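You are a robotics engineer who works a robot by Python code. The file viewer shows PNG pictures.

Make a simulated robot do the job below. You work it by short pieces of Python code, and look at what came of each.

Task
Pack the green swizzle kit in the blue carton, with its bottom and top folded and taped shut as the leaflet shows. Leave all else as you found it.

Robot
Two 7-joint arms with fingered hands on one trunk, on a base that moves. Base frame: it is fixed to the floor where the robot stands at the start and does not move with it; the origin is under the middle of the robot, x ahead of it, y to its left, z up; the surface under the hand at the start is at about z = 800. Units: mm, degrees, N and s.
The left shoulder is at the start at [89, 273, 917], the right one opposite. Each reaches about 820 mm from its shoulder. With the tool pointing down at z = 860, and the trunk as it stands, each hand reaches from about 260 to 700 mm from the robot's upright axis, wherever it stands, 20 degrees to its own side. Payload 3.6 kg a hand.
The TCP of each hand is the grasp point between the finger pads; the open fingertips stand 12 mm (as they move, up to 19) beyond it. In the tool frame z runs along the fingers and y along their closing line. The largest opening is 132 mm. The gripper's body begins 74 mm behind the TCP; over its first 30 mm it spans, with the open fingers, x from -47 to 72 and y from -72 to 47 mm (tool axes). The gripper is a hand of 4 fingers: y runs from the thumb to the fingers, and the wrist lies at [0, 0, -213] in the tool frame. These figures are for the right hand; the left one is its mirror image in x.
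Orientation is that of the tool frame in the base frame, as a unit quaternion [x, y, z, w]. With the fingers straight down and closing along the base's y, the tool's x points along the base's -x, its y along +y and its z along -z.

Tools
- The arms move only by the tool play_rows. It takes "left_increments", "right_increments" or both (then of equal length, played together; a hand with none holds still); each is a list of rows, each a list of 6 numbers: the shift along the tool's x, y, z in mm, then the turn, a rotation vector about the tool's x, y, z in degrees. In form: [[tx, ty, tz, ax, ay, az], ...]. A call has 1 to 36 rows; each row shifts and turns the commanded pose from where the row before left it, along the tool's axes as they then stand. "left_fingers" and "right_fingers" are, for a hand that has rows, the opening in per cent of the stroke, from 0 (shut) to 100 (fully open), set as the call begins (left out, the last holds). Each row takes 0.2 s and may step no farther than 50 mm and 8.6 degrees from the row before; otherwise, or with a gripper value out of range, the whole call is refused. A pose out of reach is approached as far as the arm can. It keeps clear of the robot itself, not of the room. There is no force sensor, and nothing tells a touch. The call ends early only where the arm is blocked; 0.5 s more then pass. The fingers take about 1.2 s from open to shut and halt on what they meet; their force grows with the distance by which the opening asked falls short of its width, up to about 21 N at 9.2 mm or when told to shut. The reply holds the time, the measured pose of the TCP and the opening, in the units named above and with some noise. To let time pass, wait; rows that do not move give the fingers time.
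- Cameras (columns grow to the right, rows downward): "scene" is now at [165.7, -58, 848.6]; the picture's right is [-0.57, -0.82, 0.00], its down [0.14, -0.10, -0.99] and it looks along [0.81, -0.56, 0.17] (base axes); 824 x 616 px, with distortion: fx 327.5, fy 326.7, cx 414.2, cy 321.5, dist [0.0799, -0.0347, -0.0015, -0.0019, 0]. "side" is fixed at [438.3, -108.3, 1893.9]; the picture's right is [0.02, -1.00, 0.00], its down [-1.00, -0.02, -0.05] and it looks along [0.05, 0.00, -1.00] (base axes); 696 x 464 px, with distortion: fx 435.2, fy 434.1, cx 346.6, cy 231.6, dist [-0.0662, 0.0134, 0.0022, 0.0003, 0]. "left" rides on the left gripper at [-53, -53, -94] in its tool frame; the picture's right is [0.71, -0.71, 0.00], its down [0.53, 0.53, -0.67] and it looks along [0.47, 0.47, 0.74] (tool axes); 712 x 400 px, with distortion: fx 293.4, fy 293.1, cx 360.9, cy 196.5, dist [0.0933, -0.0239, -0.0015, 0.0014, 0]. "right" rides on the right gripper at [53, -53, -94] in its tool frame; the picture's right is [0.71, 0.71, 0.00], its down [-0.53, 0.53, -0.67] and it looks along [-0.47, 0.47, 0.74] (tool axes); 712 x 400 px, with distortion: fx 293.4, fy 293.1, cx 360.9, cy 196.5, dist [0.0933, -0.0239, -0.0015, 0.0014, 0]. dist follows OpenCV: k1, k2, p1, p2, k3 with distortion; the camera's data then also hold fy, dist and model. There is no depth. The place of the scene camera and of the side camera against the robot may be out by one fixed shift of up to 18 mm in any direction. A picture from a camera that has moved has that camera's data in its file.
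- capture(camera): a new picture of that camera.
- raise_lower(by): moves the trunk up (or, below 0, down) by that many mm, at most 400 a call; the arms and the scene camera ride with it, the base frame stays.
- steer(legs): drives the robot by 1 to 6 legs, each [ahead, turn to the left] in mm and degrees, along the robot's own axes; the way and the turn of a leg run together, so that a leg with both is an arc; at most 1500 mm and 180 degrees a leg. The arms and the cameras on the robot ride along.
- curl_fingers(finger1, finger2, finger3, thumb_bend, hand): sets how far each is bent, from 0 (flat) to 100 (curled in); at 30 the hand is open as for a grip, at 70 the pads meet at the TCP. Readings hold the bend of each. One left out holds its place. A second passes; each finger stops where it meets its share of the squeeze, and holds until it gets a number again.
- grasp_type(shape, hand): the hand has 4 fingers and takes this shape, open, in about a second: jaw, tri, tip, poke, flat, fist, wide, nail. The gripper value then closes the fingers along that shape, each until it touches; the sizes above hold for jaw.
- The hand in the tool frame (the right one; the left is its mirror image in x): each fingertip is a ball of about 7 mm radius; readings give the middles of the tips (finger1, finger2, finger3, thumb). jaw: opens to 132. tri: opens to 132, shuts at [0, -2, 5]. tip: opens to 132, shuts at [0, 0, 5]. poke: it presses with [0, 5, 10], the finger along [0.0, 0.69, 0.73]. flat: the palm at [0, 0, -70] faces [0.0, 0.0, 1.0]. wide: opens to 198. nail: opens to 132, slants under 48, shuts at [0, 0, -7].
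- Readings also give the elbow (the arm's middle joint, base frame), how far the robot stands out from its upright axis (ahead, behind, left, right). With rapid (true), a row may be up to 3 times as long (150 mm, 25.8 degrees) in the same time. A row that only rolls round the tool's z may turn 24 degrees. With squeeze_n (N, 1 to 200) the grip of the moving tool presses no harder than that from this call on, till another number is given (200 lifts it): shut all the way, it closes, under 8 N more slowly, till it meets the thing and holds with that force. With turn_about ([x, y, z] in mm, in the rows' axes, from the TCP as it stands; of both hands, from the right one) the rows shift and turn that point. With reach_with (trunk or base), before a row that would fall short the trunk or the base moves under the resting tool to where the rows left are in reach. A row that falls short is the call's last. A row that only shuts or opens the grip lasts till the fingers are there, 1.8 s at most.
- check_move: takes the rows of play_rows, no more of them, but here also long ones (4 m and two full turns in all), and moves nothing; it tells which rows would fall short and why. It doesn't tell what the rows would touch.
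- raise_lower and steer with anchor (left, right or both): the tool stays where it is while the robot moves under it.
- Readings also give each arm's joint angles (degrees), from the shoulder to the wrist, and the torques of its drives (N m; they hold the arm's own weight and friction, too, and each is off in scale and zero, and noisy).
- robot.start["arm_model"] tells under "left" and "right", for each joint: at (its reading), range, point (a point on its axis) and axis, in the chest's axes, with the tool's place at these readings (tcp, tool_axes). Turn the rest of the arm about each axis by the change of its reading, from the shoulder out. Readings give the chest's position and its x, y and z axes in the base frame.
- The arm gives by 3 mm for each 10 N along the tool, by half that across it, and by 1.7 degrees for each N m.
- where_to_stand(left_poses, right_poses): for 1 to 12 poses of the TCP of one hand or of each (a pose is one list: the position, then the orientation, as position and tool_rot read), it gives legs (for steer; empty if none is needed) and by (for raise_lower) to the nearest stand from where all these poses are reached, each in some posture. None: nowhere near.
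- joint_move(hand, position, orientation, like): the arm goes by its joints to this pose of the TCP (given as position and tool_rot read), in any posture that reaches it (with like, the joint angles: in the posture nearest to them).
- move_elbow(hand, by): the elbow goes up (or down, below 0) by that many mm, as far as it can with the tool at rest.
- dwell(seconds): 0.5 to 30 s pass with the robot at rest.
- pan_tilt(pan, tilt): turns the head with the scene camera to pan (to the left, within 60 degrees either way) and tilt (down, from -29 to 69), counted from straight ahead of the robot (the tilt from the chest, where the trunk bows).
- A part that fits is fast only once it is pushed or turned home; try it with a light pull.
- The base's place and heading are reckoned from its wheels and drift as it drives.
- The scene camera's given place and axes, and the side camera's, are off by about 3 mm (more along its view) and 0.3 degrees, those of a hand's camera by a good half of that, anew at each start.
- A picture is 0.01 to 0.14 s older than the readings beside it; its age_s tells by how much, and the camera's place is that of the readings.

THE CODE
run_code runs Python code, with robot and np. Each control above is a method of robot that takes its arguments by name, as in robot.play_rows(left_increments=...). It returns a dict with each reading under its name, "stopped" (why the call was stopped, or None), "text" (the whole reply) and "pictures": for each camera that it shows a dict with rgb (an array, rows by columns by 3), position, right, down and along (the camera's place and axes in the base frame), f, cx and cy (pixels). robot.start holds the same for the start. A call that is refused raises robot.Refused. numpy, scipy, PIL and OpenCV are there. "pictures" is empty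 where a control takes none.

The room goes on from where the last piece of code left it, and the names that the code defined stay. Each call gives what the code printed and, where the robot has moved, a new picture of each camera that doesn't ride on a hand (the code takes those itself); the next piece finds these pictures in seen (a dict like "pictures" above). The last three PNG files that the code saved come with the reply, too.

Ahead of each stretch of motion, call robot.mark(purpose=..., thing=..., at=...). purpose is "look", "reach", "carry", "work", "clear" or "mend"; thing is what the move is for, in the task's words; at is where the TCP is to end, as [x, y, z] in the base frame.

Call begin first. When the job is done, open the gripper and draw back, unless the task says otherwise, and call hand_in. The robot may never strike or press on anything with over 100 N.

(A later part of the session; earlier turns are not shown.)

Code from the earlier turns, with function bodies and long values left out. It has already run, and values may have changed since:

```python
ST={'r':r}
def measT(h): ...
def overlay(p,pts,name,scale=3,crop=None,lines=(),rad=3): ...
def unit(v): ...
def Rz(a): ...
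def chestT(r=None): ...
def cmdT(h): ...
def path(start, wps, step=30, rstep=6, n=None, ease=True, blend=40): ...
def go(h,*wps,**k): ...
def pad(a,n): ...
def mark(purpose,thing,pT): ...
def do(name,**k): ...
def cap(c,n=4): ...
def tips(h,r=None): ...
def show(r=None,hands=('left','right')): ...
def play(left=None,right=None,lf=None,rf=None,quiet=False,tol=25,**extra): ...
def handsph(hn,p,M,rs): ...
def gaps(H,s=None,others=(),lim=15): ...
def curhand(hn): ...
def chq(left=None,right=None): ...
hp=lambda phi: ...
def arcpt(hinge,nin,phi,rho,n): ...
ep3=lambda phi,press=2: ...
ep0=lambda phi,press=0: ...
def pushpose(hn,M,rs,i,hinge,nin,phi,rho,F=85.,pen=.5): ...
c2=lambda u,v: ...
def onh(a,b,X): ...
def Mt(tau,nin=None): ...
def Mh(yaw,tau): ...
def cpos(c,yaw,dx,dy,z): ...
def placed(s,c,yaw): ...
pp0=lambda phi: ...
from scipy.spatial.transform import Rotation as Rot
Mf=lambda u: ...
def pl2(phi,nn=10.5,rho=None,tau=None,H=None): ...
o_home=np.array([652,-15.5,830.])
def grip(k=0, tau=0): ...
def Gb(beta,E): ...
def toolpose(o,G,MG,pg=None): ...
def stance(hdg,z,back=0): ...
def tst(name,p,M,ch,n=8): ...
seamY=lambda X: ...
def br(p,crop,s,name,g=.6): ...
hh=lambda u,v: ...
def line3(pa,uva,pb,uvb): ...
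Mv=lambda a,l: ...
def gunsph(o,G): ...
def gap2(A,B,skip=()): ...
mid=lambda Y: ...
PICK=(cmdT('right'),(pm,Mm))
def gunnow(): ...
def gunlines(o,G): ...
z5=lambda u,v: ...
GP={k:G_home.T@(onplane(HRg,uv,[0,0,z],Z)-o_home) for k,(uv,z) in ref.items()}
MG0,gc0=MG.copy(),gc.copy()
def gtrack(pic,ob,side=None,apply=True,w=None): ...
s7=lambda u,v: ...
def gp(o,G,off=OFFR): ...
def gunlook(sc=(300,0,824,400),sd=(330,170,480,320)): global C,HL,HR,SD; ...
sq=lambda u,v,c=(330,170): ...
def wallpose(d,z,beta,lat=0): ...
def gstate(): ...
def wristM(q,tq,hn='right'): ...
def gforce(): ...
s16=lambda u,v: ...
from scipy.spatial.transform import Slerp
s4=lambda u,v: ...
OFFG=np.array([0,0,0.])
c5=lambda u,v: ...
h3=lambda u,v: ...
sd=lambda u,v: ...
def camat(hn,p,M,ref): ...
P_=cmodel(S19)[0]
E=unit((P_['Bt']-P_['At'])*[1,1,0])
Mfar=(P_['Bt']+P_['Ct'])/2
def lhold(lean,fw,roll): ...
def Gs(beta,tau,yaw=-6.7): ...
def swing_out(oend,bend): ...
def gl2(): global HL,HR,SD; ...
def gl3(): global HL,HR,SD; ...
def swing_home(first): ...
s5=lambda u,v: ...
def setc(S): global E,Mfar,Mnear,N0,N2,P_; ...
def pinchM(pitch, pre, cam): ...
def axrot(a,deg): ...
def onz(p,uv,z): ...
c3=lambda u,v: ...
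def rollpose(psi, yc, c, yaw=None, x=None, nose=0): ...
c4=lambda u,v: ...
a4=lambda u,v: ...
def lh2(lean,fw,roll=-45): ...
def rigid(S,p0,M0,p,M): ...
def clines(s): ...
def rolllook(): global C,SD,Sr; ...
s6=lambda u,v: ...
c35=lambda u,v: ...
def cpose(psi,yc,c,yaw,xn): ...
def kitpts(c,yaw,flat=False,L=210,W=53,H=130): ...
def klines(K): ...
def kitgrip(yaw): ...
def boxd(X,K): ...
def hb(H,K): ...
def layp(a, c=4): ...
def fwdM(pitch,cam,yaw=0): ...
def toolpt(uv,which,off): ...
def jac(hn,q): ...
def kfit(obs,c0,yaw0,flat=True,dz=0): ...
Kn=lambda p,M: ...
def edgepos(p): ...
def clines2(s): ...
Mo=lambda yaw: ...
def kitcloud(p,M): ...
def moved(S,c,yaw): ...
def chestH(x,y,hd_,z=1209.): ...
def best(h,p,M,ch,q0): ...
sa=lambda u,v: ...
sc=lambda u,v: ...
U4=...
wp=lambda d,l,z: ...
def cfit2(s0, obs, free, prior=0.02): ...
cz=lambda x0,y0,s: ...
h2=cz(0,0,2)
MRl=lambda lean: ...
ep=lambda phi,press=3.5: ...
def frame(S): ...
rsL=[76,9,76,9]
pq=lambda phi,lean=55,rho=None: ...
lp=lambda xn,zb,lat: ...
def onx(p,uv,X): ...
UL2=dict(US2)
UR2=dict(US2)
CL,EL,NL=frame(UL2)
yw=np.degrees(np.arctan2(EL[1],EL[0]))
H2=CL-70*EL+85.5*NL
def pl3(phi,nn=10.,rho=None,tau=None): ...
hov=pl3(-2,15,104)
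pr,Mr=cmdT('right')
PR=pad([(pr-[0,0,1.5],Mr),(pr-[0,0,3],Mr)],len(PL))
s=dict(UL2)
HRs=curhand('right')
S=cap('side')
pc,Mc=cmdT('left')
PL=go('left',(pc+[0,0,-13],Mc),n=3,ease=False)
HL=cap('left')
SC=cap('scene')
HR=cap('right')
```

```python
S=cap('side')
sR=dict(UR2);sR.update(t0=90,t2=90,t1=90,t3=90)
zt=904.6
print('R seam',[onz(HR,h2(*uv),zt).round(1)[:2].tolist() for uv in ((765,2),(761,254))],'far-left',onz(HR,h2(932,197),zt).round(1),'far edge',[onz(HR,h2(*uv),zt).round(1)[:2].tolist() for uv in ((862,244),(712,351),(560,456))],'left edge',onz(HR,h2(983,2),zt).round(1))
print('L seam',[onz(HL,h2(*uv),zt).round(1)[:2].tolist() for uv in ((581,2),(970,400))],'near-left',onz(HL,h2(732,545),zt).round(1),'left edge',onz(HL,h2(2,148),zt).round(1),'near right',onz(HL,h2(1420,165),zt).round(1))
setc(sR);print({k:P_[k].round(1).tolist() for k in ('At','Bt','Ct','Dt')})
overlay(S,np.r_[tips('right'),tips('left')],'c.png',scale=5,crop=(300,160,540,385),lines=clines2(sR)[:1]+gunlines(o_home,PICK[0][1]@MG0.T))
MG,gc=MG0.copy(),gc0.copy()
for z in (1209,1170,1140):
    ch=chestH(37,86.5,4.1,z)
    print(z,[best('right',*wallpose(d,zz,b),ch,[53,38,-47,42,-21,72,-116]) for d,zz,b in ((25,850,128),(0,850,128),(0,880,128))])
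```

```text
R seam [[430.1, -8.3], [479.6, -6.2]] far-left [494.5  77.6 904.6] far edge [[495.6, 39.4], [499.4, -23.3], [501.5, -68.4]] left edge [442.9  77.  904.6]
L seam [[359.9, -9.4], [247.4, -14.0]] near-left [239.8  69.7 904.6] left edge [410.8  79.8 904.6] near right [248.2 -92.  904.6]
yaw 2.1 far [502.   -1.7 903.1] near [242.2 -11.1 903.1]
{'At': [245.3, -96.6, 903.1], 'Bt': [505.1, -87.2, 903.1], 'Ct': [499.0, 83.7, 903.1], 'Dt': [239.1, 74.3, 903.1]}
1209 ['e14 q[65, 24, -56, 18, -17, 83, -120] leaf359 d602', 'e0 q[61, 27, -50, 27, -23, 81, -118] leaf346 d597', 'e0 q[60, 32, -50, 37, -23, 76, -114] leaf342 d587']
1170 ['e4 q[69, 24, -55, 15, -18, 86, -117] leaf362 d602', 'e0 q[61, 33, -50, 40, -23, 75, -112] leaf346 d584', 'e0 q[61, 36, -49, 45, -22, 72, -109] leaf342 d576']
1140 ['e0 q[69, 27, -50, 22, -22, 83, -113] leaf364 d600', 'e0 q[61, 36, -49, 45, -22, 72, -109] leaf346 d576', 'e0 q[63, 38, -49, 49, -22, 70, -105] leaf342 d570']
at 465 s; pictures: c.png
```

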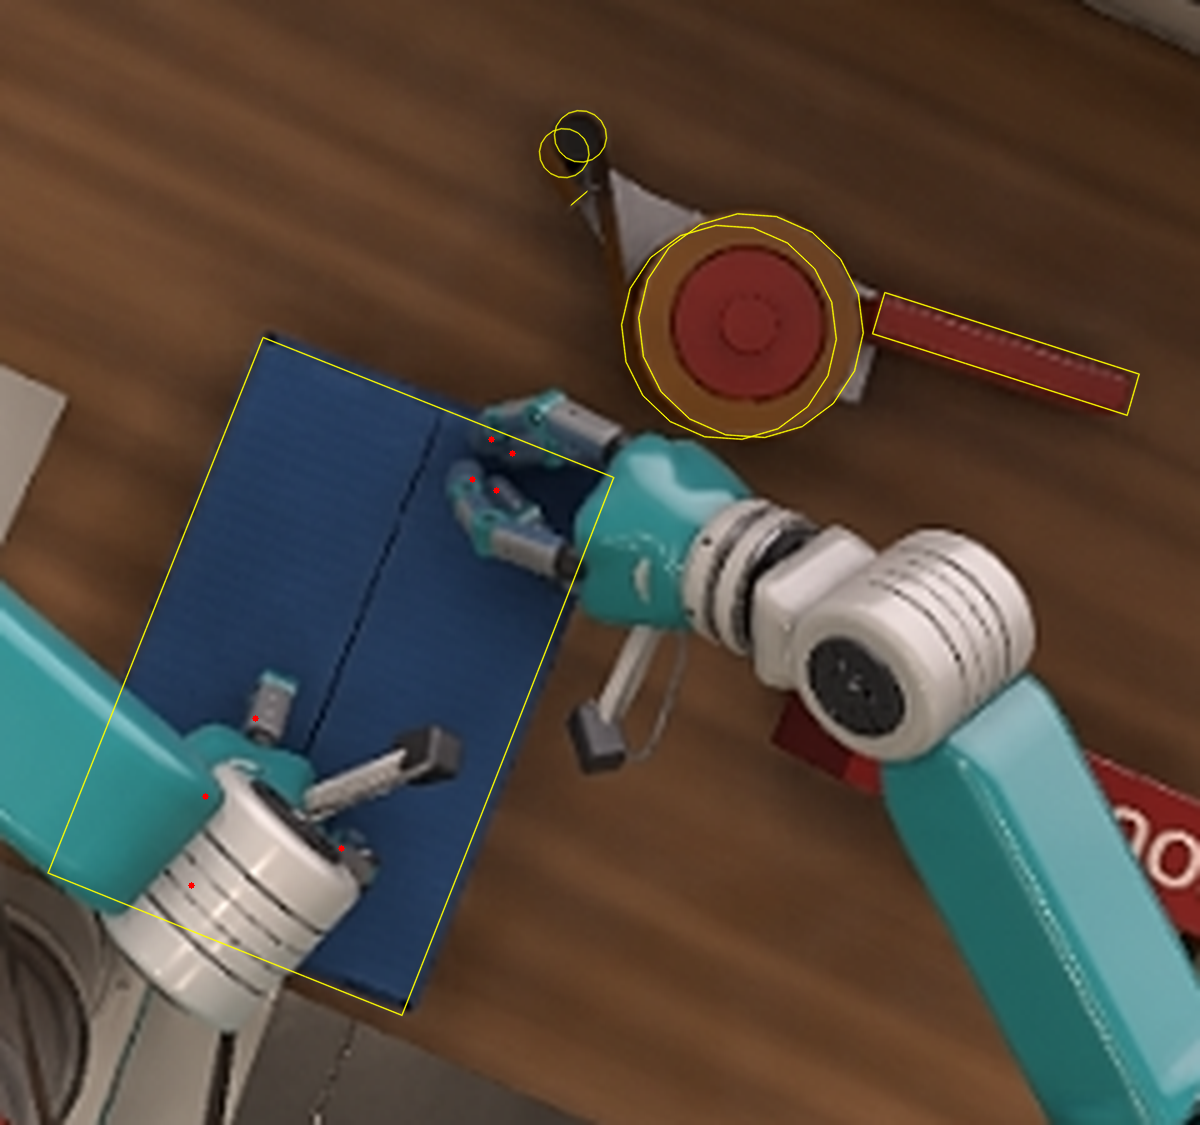

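```python
def setfrom(far,near,z,S0=U4):
    e=unit(np.r_[np.array(far)-near,0]);c=(np.array(far,float)+near)/2;s=moved(S0,c,np.degrees(np.arctan2(e[1],e[0])));s['z']=z;s.update(t0=90,t1=90,t2=90,t3=90);return s
VR=setfrom((501.5,-5.3),(241.7,-15.3),903.3);setc(VR)
VL=setfrom((503,-3.8),(243.5,-14.1),903.3)
def chq2(h,wps,**k):
    P=path(cmdT(h),wps,step=60,rstep=15,ease=False,blend=0,**k);return chq(**{h:P})
base=[(np.array([560,-150,1050.]),MRl(40)),(np.array([590,-130,1145.]),Gs(60,69)@MG0),wallpose(30,930,105)]
for W in ([wallpose(24,850,116)],[wallpose(24,850,116),wallpose(8,850,124)],[wallpose(24,850,116),wallpose(-2,850,128)],[wallpose(24,850,116),wallpose(6,850,128)],[wallpose(24,850,116),wallpose(14,850,128)]):
    print(chq2('right',base+W), best('right',*W[-1],chestT(),[53,38,-47,42,-21,72,-116]))
```

```text
yaw 2.2 far [501.5  -5.3 903.3] near [241.7 -15.3 903.3]
every row is in reach e0 q[57, 34, -48, 45, -25, 73, -124] leaf336 d577
every row is in reach e0 q[59, 30, -49, 34, -23, 78, -120] leaf344 d591
every row is in reach e0 q[60, 28, -50, 29, -23, 80, -118] leaf346 d595
every row is in reach e0 q[65, 22, -50, 14, -23, 87, -121] leaf352 d603
right hand would fall short: row 14 (row 14: the arm is stretched; short by 3.0 mm and 1.0 degrees; the last pose is in reach with the trunk moved by -150.0 mm; with reac e6 q[65, 24, -56, 18, -17, 84, -121] leaf355 d602
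at 465 s; pictures: scene, side
```

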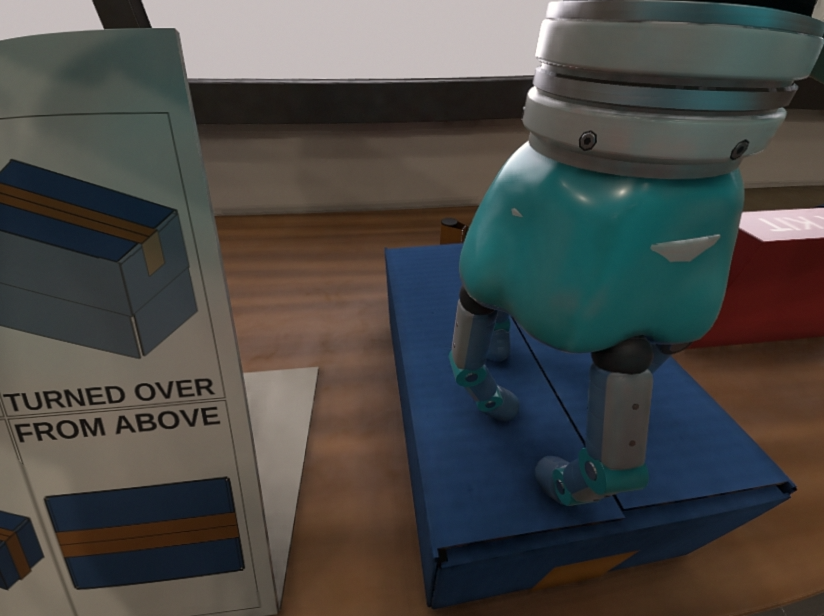

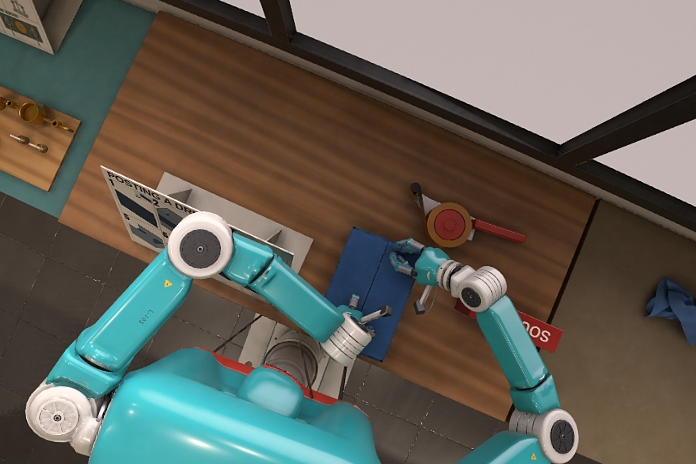

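```python
pr,Mr=cmdT('right');pk,Mk=PICK[0]
Mmid=Slerp([0,1],Rot.from_matrix([Mr,Mk]))(.55).as_matrix()
P0=[(pr+[0,0,8],Mr),(pr+[1,-2,24],Mr)]
P1=path(P0[-1],[([585,-150,965],Mmid),(pk+[0,0,95],Mk),(pk+[0,0,45],Mk)],step=32,rstep=7.5,blend=25)
print(len(P1),chq(right=P0+P1));assert chq(right=P0+P1).startswith('every')
KRs=kitpts((449.5,-332),0)
def kitgap(H,c=(449.5,-332),hw=(26.5,105),top=930):
    X,R,N=H;d=np.linalg.norm(np.maximum(np.abs(X-[c[0],c[1],(800+top)/2])-[hw[0],hw[1],(top-800)/2],0),axis=1)-R;return round(d.min()),N[d.argmin()]
print(min(kitgap(handsph('right',p,M,41)) for p,M in P1))
mark('reach','tape gun',pk)
play(right=P0+P1,rf=52)
show(hands=['left']);print(tips('left').round(1))
HR=cap('right');HL=cap('left');SC=cap('scene')
overlay(HR,tips('right'),'b.png',scale=2,lines=gunlines(o_home,Mk@MG0.T));br(HL,(0,0,712,400),2,'a.png');br(SC,(370,200,824,616),2.6,'c.png')
```

```text
18 every row is in reach
(73, 'f4.4')
t 470.1 stopped None []
right T [ 640.1 -228.4  873.2] x [-0.63, -0.78, -0.0] y [-0.78, 0.63, -0.0] z [0.0, 0.0, -1.0] w 69.1 jaw [50.0, 49.0, 49.0, 49.0]
   err [-0.  -0.3 -1.3] [ 0.1 -0.1 -0.1] q [62.9, 44.3, -61.3, 54.4, 77.5, -80.9, -116.7] elb [ 370.7 -318.4 1140.6] leaf 451 tq [15.43, 6.75, 4.4, 1.66, -0.08, 0.05, -0.03]
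chest [  40.1   85.4 1209.2] heading 4.1
t 470.1 stopped None []
left T [302.6  14.2 916.5] x [-1.0, -0.03, -0.0] y [-0.03, 1.0, -0.0] z [0.0, -0.0, -1.0] w 49.5 fingers [52.0, 70.0, 50.0, 44.0]
   err [ 0.  -1.7  5.1] [-1.1 -0.1 -0.1] q [95.4, 3.6, -90.9, 97.7, -92.5, 71.4, 20.7] elb [ 362.8  280.5 1225.1] leaf 128 tq [8.03, 2.22, -0.12, -0.7, 0.17, 0.45, -0.02]
chest [  40.1   85.4 1209.2] heading 4.1
[[339.4  15.4 910.8]
 [301.8  22.6 911.7]
 [263.6  13.1 911.4]
 [304.3 -38.4 910.4]]
at 470 s; pictures: scene, side, b.png, a.png, c.png
```

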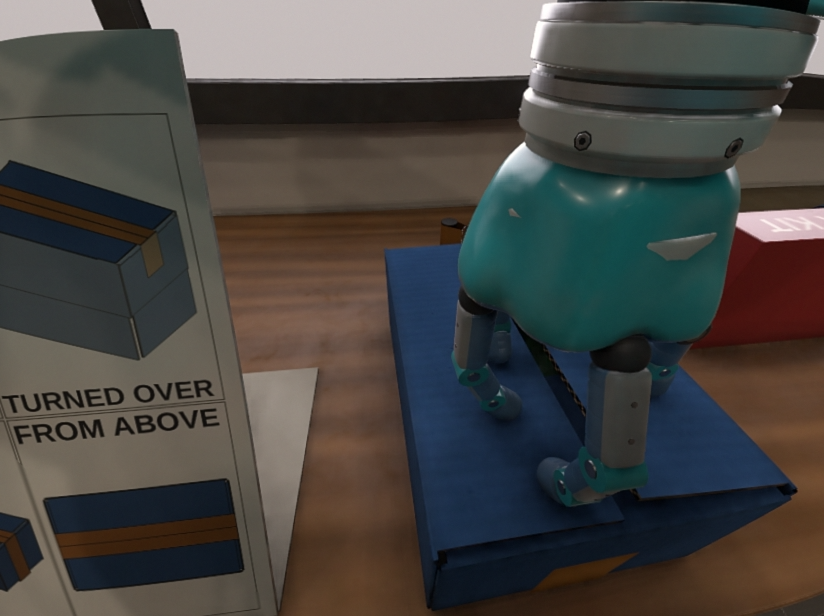

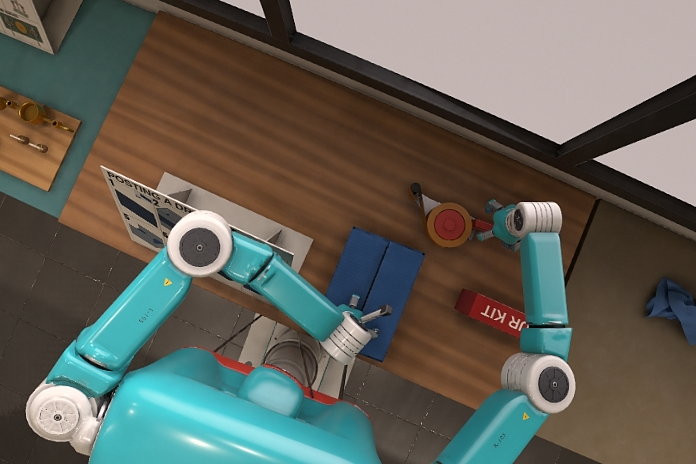

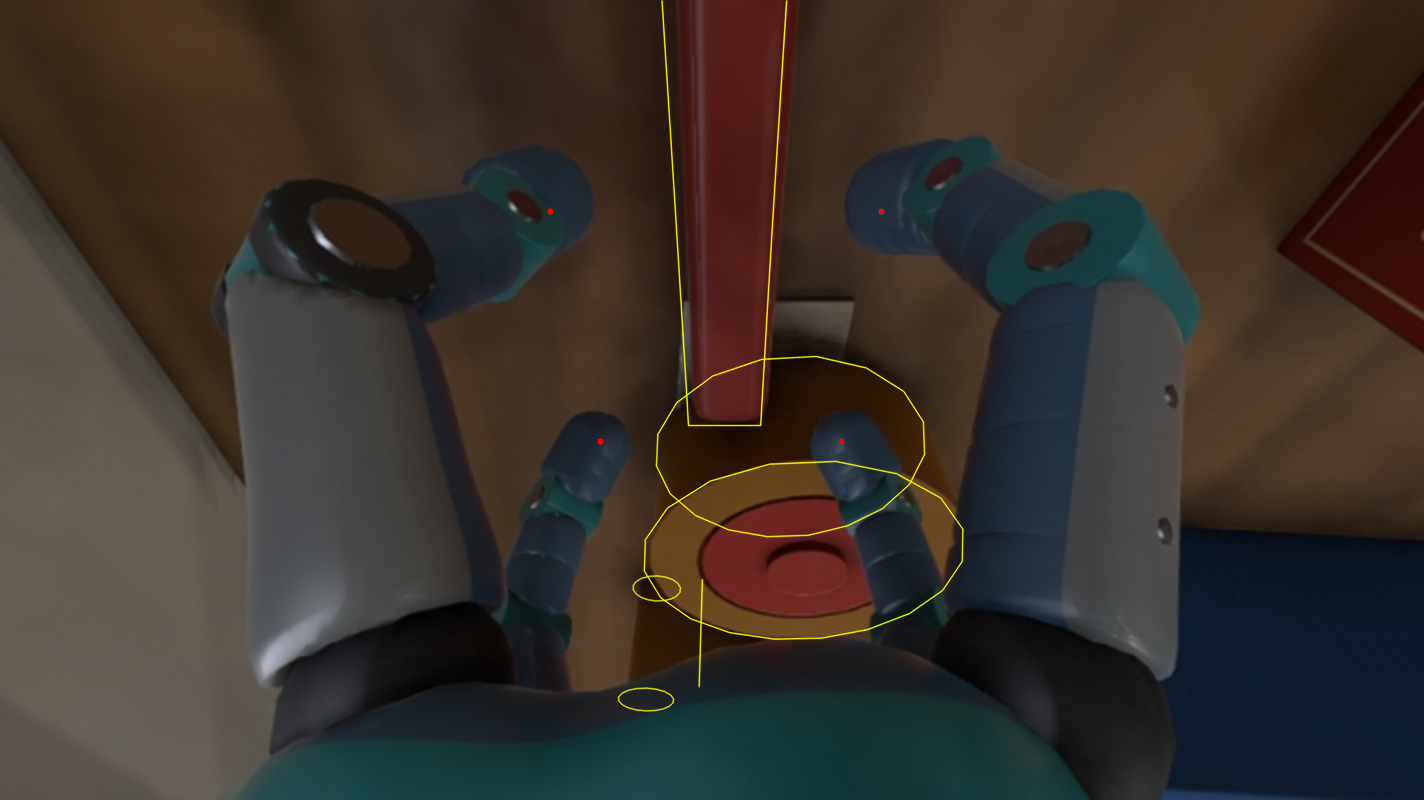

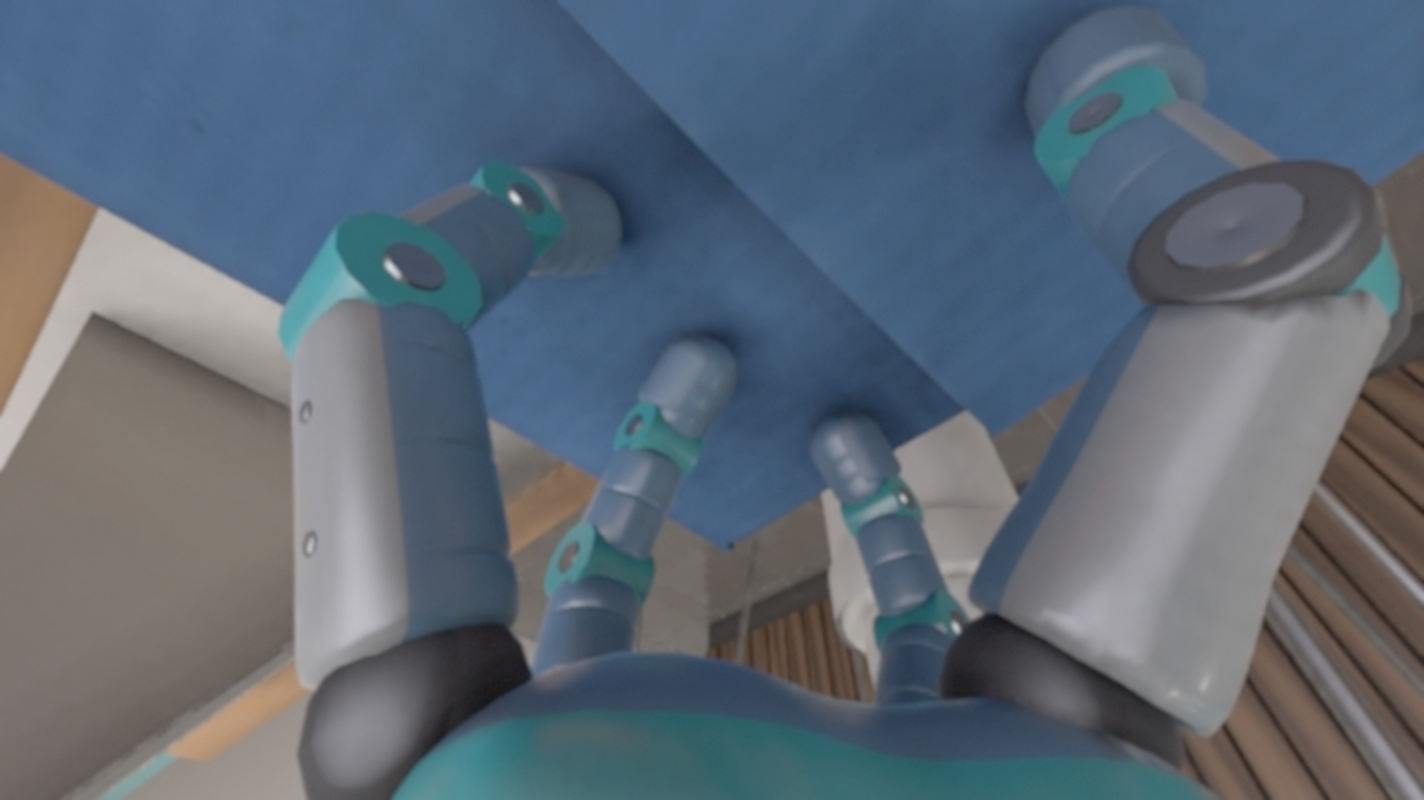

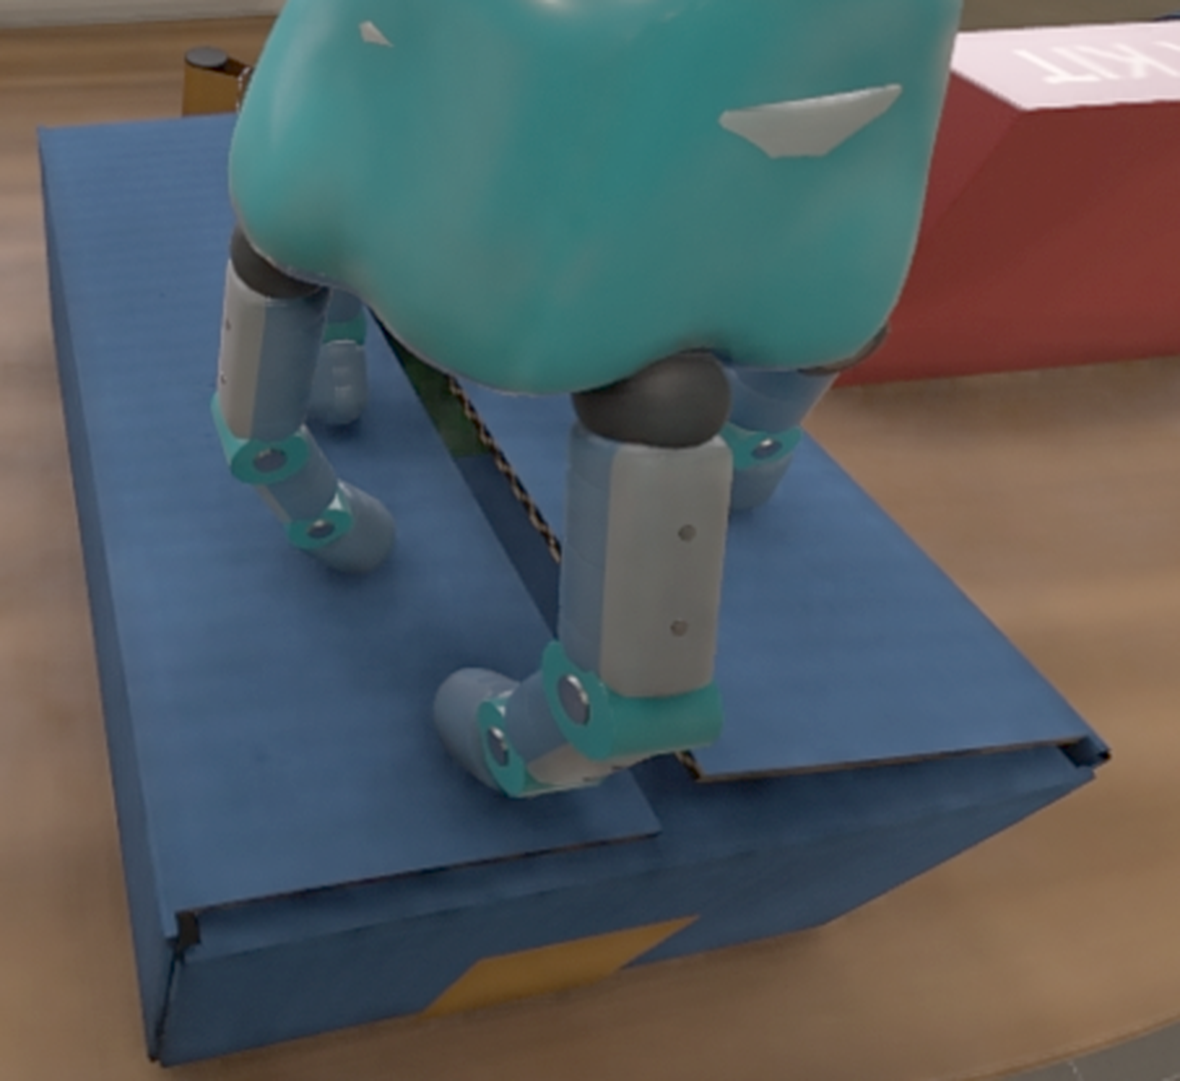

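```python
mark('mend','long top flaps',measT('left')[0])
do('curl_fingers',thumb_bend=53,hand='left');show(hands=['left']);print(np.array(ST['r']['left_fingertips']).round(1))
HL=cap('left');SC=cap('scene')
br(HL,(0,0,712,400),2,'a.png');br(SC,(370,200,824,616),2.6,'c.png')
```

```text
t 471.8 stopped None []
left T [302.7  13.5 915.8] x [-1.0, -0.04, 0.0] y [-0.04, 1.0, 0.0] z [-0.0, 0.0, -1.0] w 51.1 fingers [52.0, 70.0, 50.0, 42.0]
   err [ 0.1 -2.4  4.4] [-0.9 -0.   0.1] q [95.4, 3.6, -90.8, 97.6, -92.1, 71.6, 20.5] elb [ 362.8  280.5 1225.1] leaf 128 tq [7.5, 1.99, 0.26, -0.01, -0.24, 0.05, 0.03]
chest [  40.    85.8 1209.2] heading 4.1
[[-36.8   0.    5.7]
 [  0.5   5.9   5.2]
 [ 40.5   0.2   4.5]
 [ -0.1 -55.1   4.3]]
at 472 s; pictures: scene, side, a.png, c.png
```

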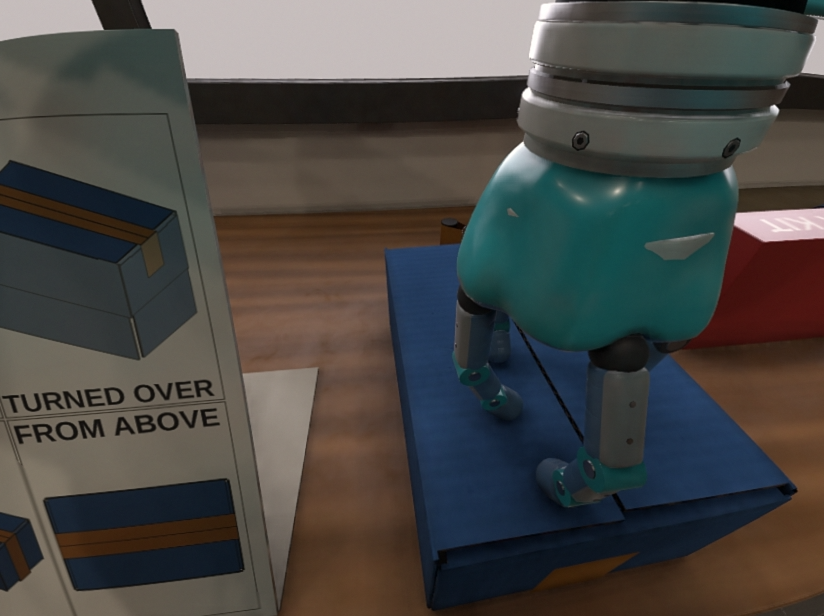

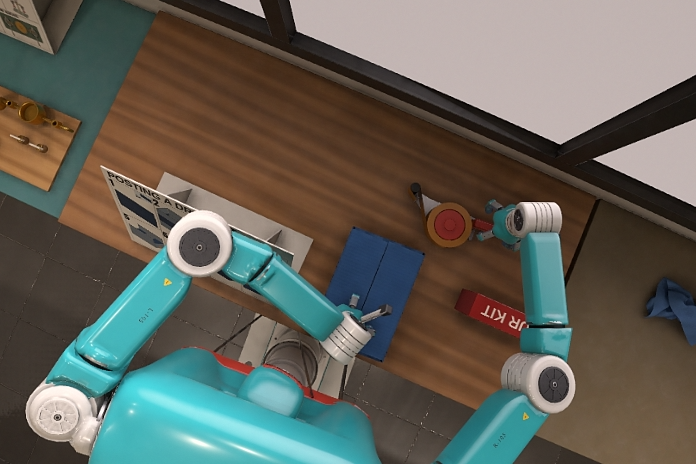

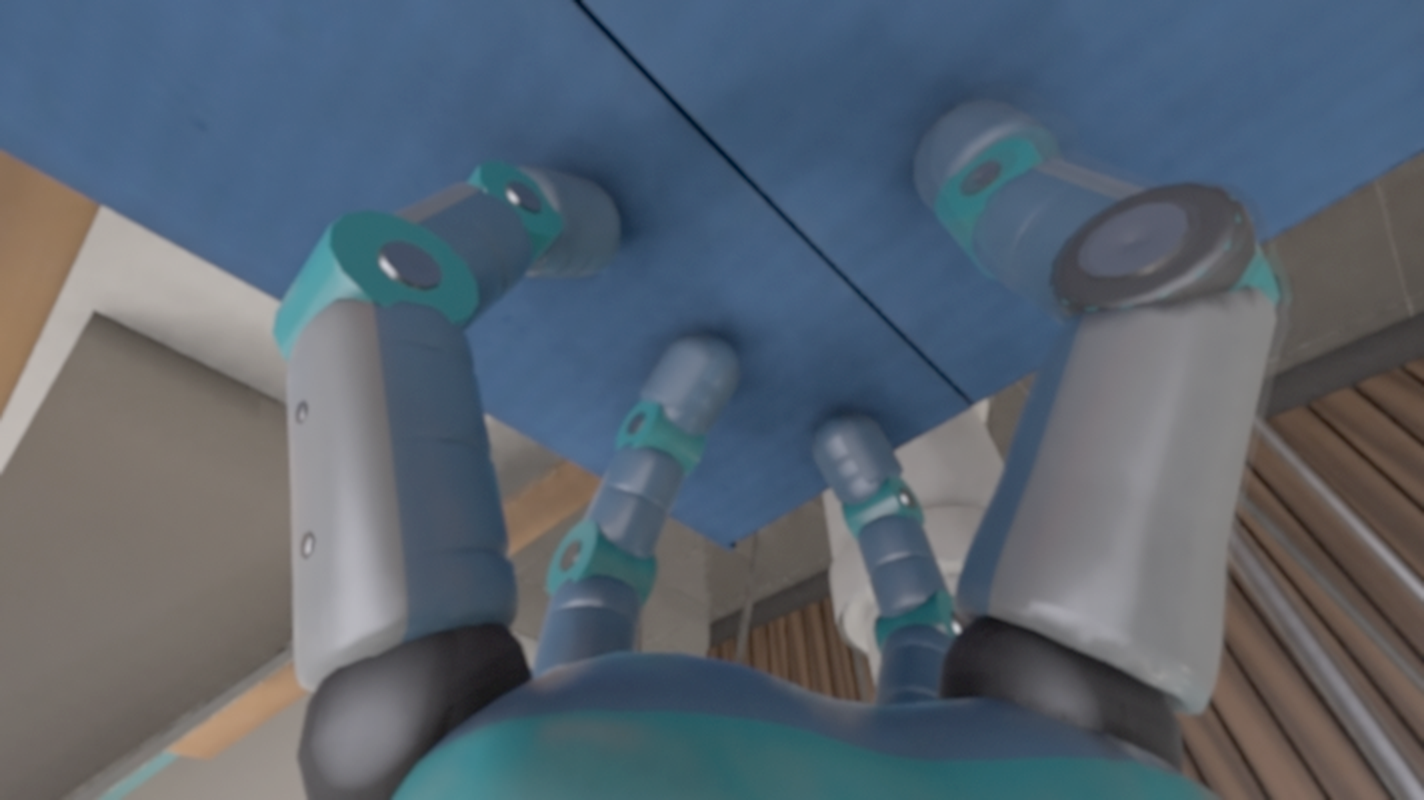

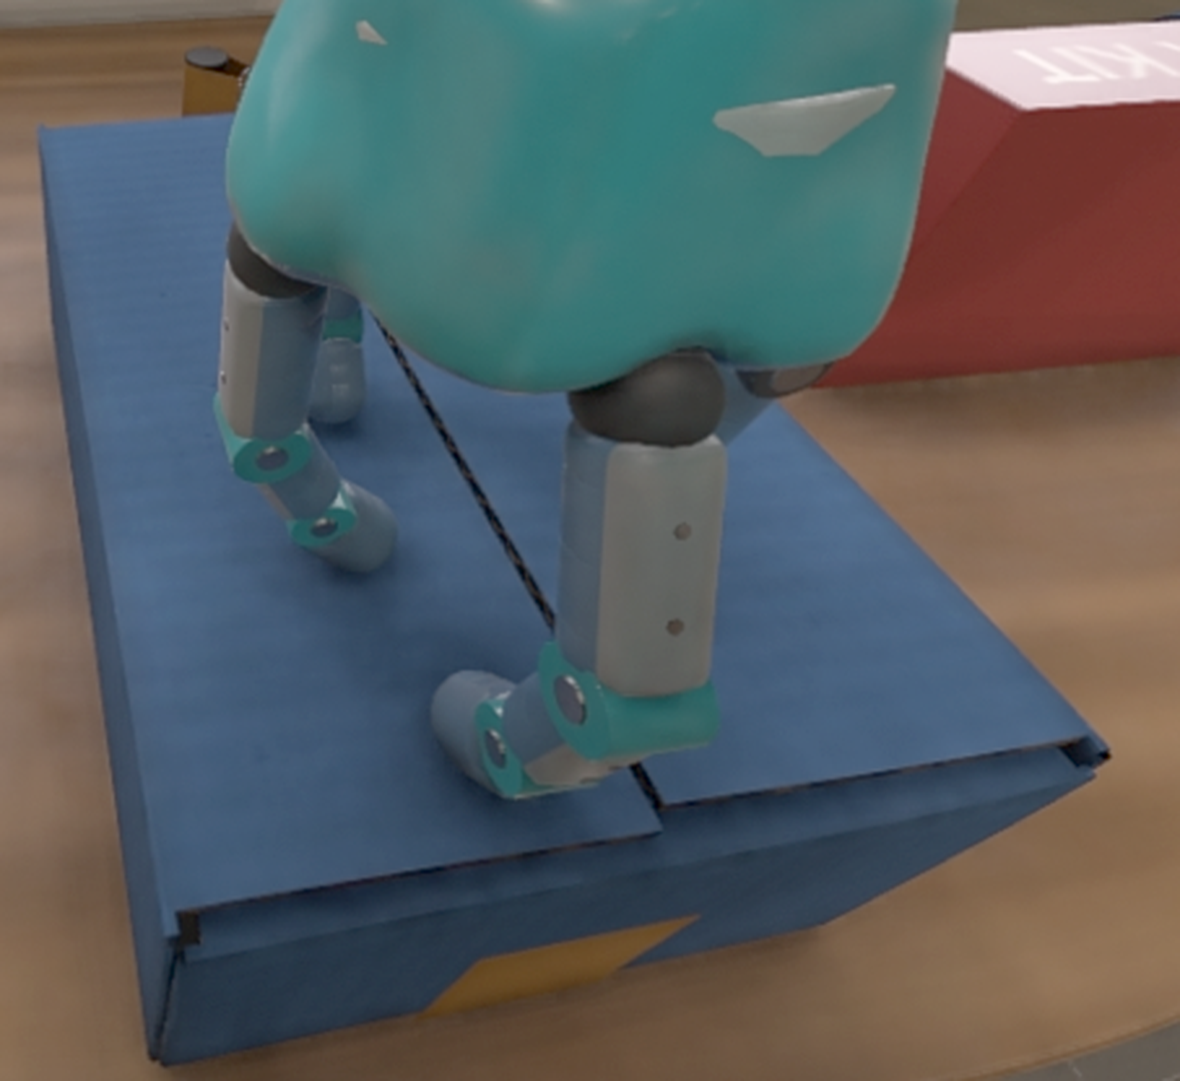

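```python
pk2=PICK[0][0]+[-1.6,0,0.5];Mk2=Rz(.5)@PICK[0][1]
P=go('right',(pk2,Mk2),n=4);assert chq(right=P).startswith('every')
mark('reach','tape gun',pk2);play(right=P,quiet=True);play(right=[P[-1]],rf=0)
print(np.array(ST['r']['right_fingertips']).round(1))
MG,gc=MG0.copy(),gc0.copy()
HR=cap('right');overlay(HR,[],'b.png',scale=2,lines=gunlines(*gunnow()))
def swing2(oend,bend,dz=-55):
    pk,Mk=cmdT('right')
    W=[(pk+[0,0,55],Mk),(np.array([636,-235,990.+dz*.5]),Gs(-85,0,0)@MG0),(np.array([595,-240,1075.+dz]),Gs(-45,17,0)@MG0),(np.array([570,-205,1125.+dz]),Gs(10,44,0)@MG0),(np.array([595,-130,1145.+dz]),Gs(60,69,1)@MG0),(np.array([635,-60,1130.+dz*.6]),Gs(96,85,2)@MG0),gp(oend,Gb(bend,E),OFFG)]
    return path((pk,Mk),W,step=38,rstep=7.6,n=34)
def boxgap(H,S):
    X,R,N=H;c,e,n=frame(S);L=np.c_[(X-c)@e,(X-c)@n,X[:,2]-852.5];d=np.linalg.norm(np.maximum(np.abs(L)-[131.5,87,52.5],0),axis=1)-R;return round(d.min()),N[d.argmin()]
def hgap(A,B):
    d=np.linalg.norm(A[0][:,None]-B[0][None],axis=2)-A[1][:,None]-B[1][None];i,j=np.unravel_index(d.argmin(),d.shape);return round(d[i,j]),A[2][i],B[2][j]
def gunat(p,M): G=M@MG.T;return gunsph(p-G@gc,G)
oe=Mfar+42*E;oe[2]=880
PS=swing2(oe,108);HLs=curhand('left');print(chq(right=PS))
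for p,M in PS[::2]+PS[-1:]:
    g=gunat(p,M);h=handsph('right',p,M,25);G=M@MG.T
    print(p.round(0),(p-G@gc).round(0),'tab',round((g[0][:,2]-g[1]).min()-800),'box',boxgap(g,VR),'kit',kitgap(g),kitgap(h),'L',hgap(g,HLs)[0],'maxX',round((g[0][:,0]+g[1]).max()))
```

```text
t 475.0 stopped None []
right T [ 639.  -229.1  829.5] x [-0.62, -0.78, -0.0] y [-0.78, 0.62, -0.0] z [0.0, -0.0, -1.0] w 30.9 jaw [61.0, 61.0, 62.0, 61.0]
   err [ 0.5 -1.  -0.5] [-0.  -0.2 -0.1] q [60.3, 40.3, -61.8, 48.2, 76.0, -76.4, -120.1] elb [ 366.4 -307.4 1117. ] leaf 443 tq [15.7, 6.53, 4.04, 1.0, -0.14, 0.12, -0.04]
chest [  40.2   85.6 1209.1] heading 4.1
[[ 21.5  -0.5   4.8]
 [ -0.1  22.    3.8]
 [-21.   -0.4   4.6]
 [  0.  -21.    5.1]]
every row is in reach
[ 639. -228.  845.] [650. -14. 844.] tab 1 box (46, 'roll') kit (107, 'roll') (117, 'f2.4') L 226 maxX 663
[ 638. -231.  912.] [657. -18. 913.] tab 69 box (49, 'roll') kit (108, 'roll') (118, 'f2.4') L 195 maxX 669
[ 631. -235.  967.] [680. -27. 974.] tab 128 box (73, 'roll') kit (116, 'roll') (127, 'f1.2') L 189 maxX 693
[ 618. -237.  988.] [ 713.  -47. 1012.] tab 160 box (104, 'roll') kit (114, 'handle') (120, 'f1.2') L 199 maxX 726
[ 604. -239. 1007.] [ 741.  -79. 1044.] tab 176 box (135, 'roll') kit (92, 'handle') (117, 'f1.1') L 211 maxX 754
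[ 593. -237. 1024.] [ 764. -115. 1064.] tab 190 box (162, 'plate') kit (82, 'handle') (120, 'f1.0') L 227 maxX 777
[ 587. -229. 1036.] [ 783. -148. 1065.] tab 205 box (177, 'plate') kit (85, 'handle') (127, 'f1.0') L 240 maxX 796
[ 581. -220. 1048.] [ 791. -182. 1059.] tab 222 box (184, 'handle') kit (96, 'handle') (130, 'f4.0') L 212 maxX 805
[ 575. -212. 1060.] [ 788. -217. 1048.] tab 223 box (182, 'handle') kit (114, 'handle') (133, 'f4.0') L 188 maxX 801
[ 572. -200. 1071.] [ 778. -240. 1026.] tab 202 box (184, 'handle') kit (140, 'handle') (139, 'f4.1') L 172 maxX 790
[ 578. -181. 1076.] [ 764. -240.  989.] tab 167 box (188, 'handle') kit (167, 'handle') (151, 'f4.2') L 168 maxX 778
[ 585. -161. 1082.] [ 742. -230.  954.] tab 133 box (183, 'plate') kit (188, 'handle') (166, 'f4.4') L 176 maxX 755
[ 591. -141. 1087.] [ 711. -212.  925.] tab 105 box (172, 'roll') kit (185, 'roll') (164, 'f3.4') L 192 maxX 738
[ 602. -119. 1091.] [ 678. -181.  901.] tab 83 box (152, 'roll') kit (178, 'roll') (170, 'f3.4') L 217 maxX 732
[ 616.  -92. 1094.] [ 644. -138.  887.] tab 71 box (127, 'roller') kit (171, 'roller') (186, 'f3.4') L 237 maxX 727
[ 630.  -64. 1095.] [606. -90. 884.] tab 70 box (87, 'roller') kit (166, 'roller') (198, 'wr') L 224 maxX 717
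[ 625.  -13. 1083.] [556. -21. 881.] tab 68 box (40, 'roller') kit (194, 'roller') (171, 'wr') L 189 maxX 688
[ 622.    0. 1079.] [543.  -4. 880.] tab 68 box (28, 'roller') kit (206, 'roller') (164, 'wr') L 176 maxX 680
at 475 s; pictures: scene, side, b.png
```

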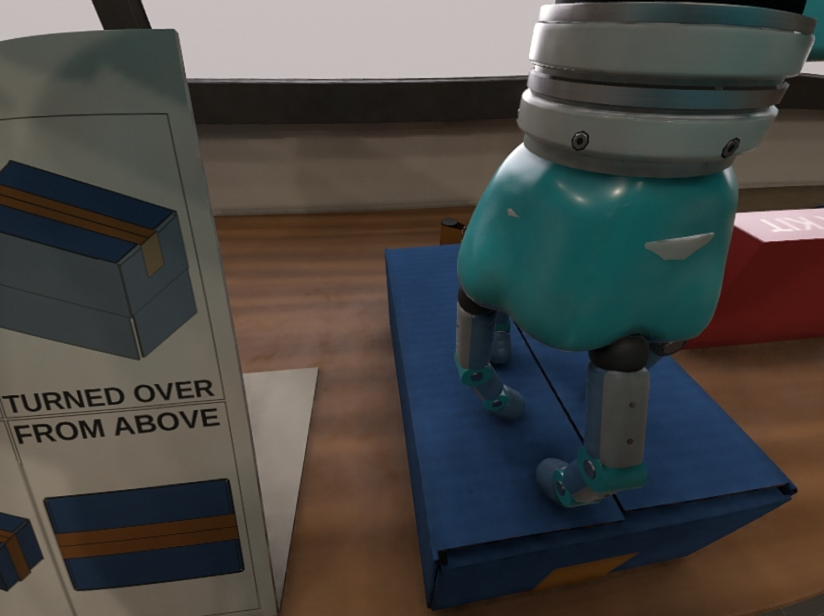

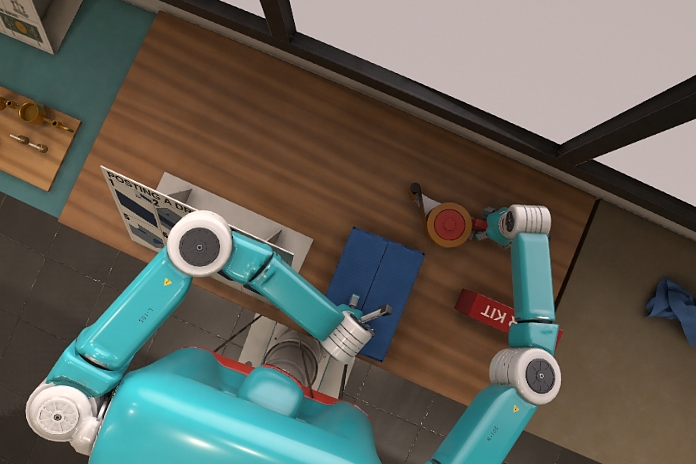

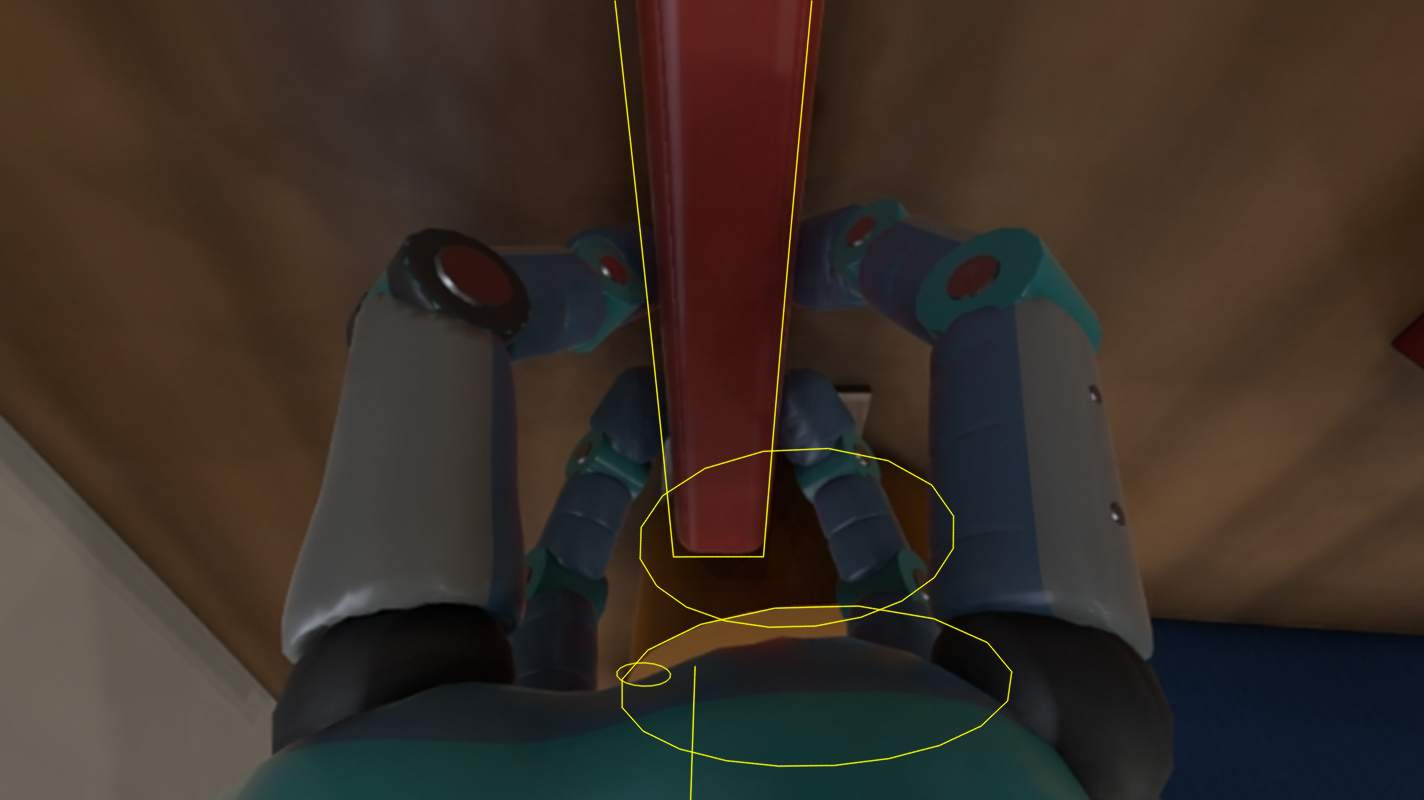

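```python
MG=Rot.from_matrix([[0.772,-0.626,-0.108],[0.631,0.775,0.021],[0.071,-0.084,0.994]]).as_matrix();gc=np.array([216.5,11.8,-1.6])
oe=Mfar+40*E;oe[2]=875
PS=swing2(oe,110);assert chq(right=PS).startswith('every')
mark('carry','tape gun',PS[-1][0]);play(right=PS);print(np.array(ST['r']['right_fingertips']).round(1))
HR=cap('right');SD=cap('side');SC=cap('scene');o,G=gunnow()
overlay(HR,[o+G@v for v in GP.values()],'b.png',5,(290,150,490,350))
overlay(SD,tips('right'),'c.png',6,(330,160,540,320),lines=gunlines(o,G)+[[P_[k] for k in('At','Bt','Ct','Dt','At')]])
overlay(SC,[],'a.png',4,(370,20,640,300),lines=gunlines(o,G));gstate()
```

```text
t 482.5 stopped None []
right T [ 626.1   -2.4 1073.9] x [0.85, 0.1, 0.52] y [0.53, -0.06, -0.85] z [-0.05, 0.99, -0.1] w 29.7 jaw [62.0, 62.0, 62.0, 61.0]
   err [-0.5 -0.4 -0.5] [ 0.4 -0.6 -0.2] q [54.7, 37.2, -36.4, 57.2, 139.6, -70.7, 64.1] elb [ 359.9 -303.1 1099.2] leaf 333 tq [16.77, 6.98, 6.17, 3.89, 1.41, 0.18, -0.05]
chest [  39.    86.4 1211.5] heading 4.1
[[ 20.8   0.5   5.1]
 [  0.1  21.3   5.4]
 [-20.7  -0.5   4.3]
 [ -0.4 -20.1   5.6]]
roller far 41.5 near 301.5 lat -1.3 z 873.7 beta 109.4 tq [16.77, 6.98, 6.17, 3.89, 1.41, 0.18, -0.05]
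at 482 s; pictures: scene, side, b.png, c.png, a.png
```

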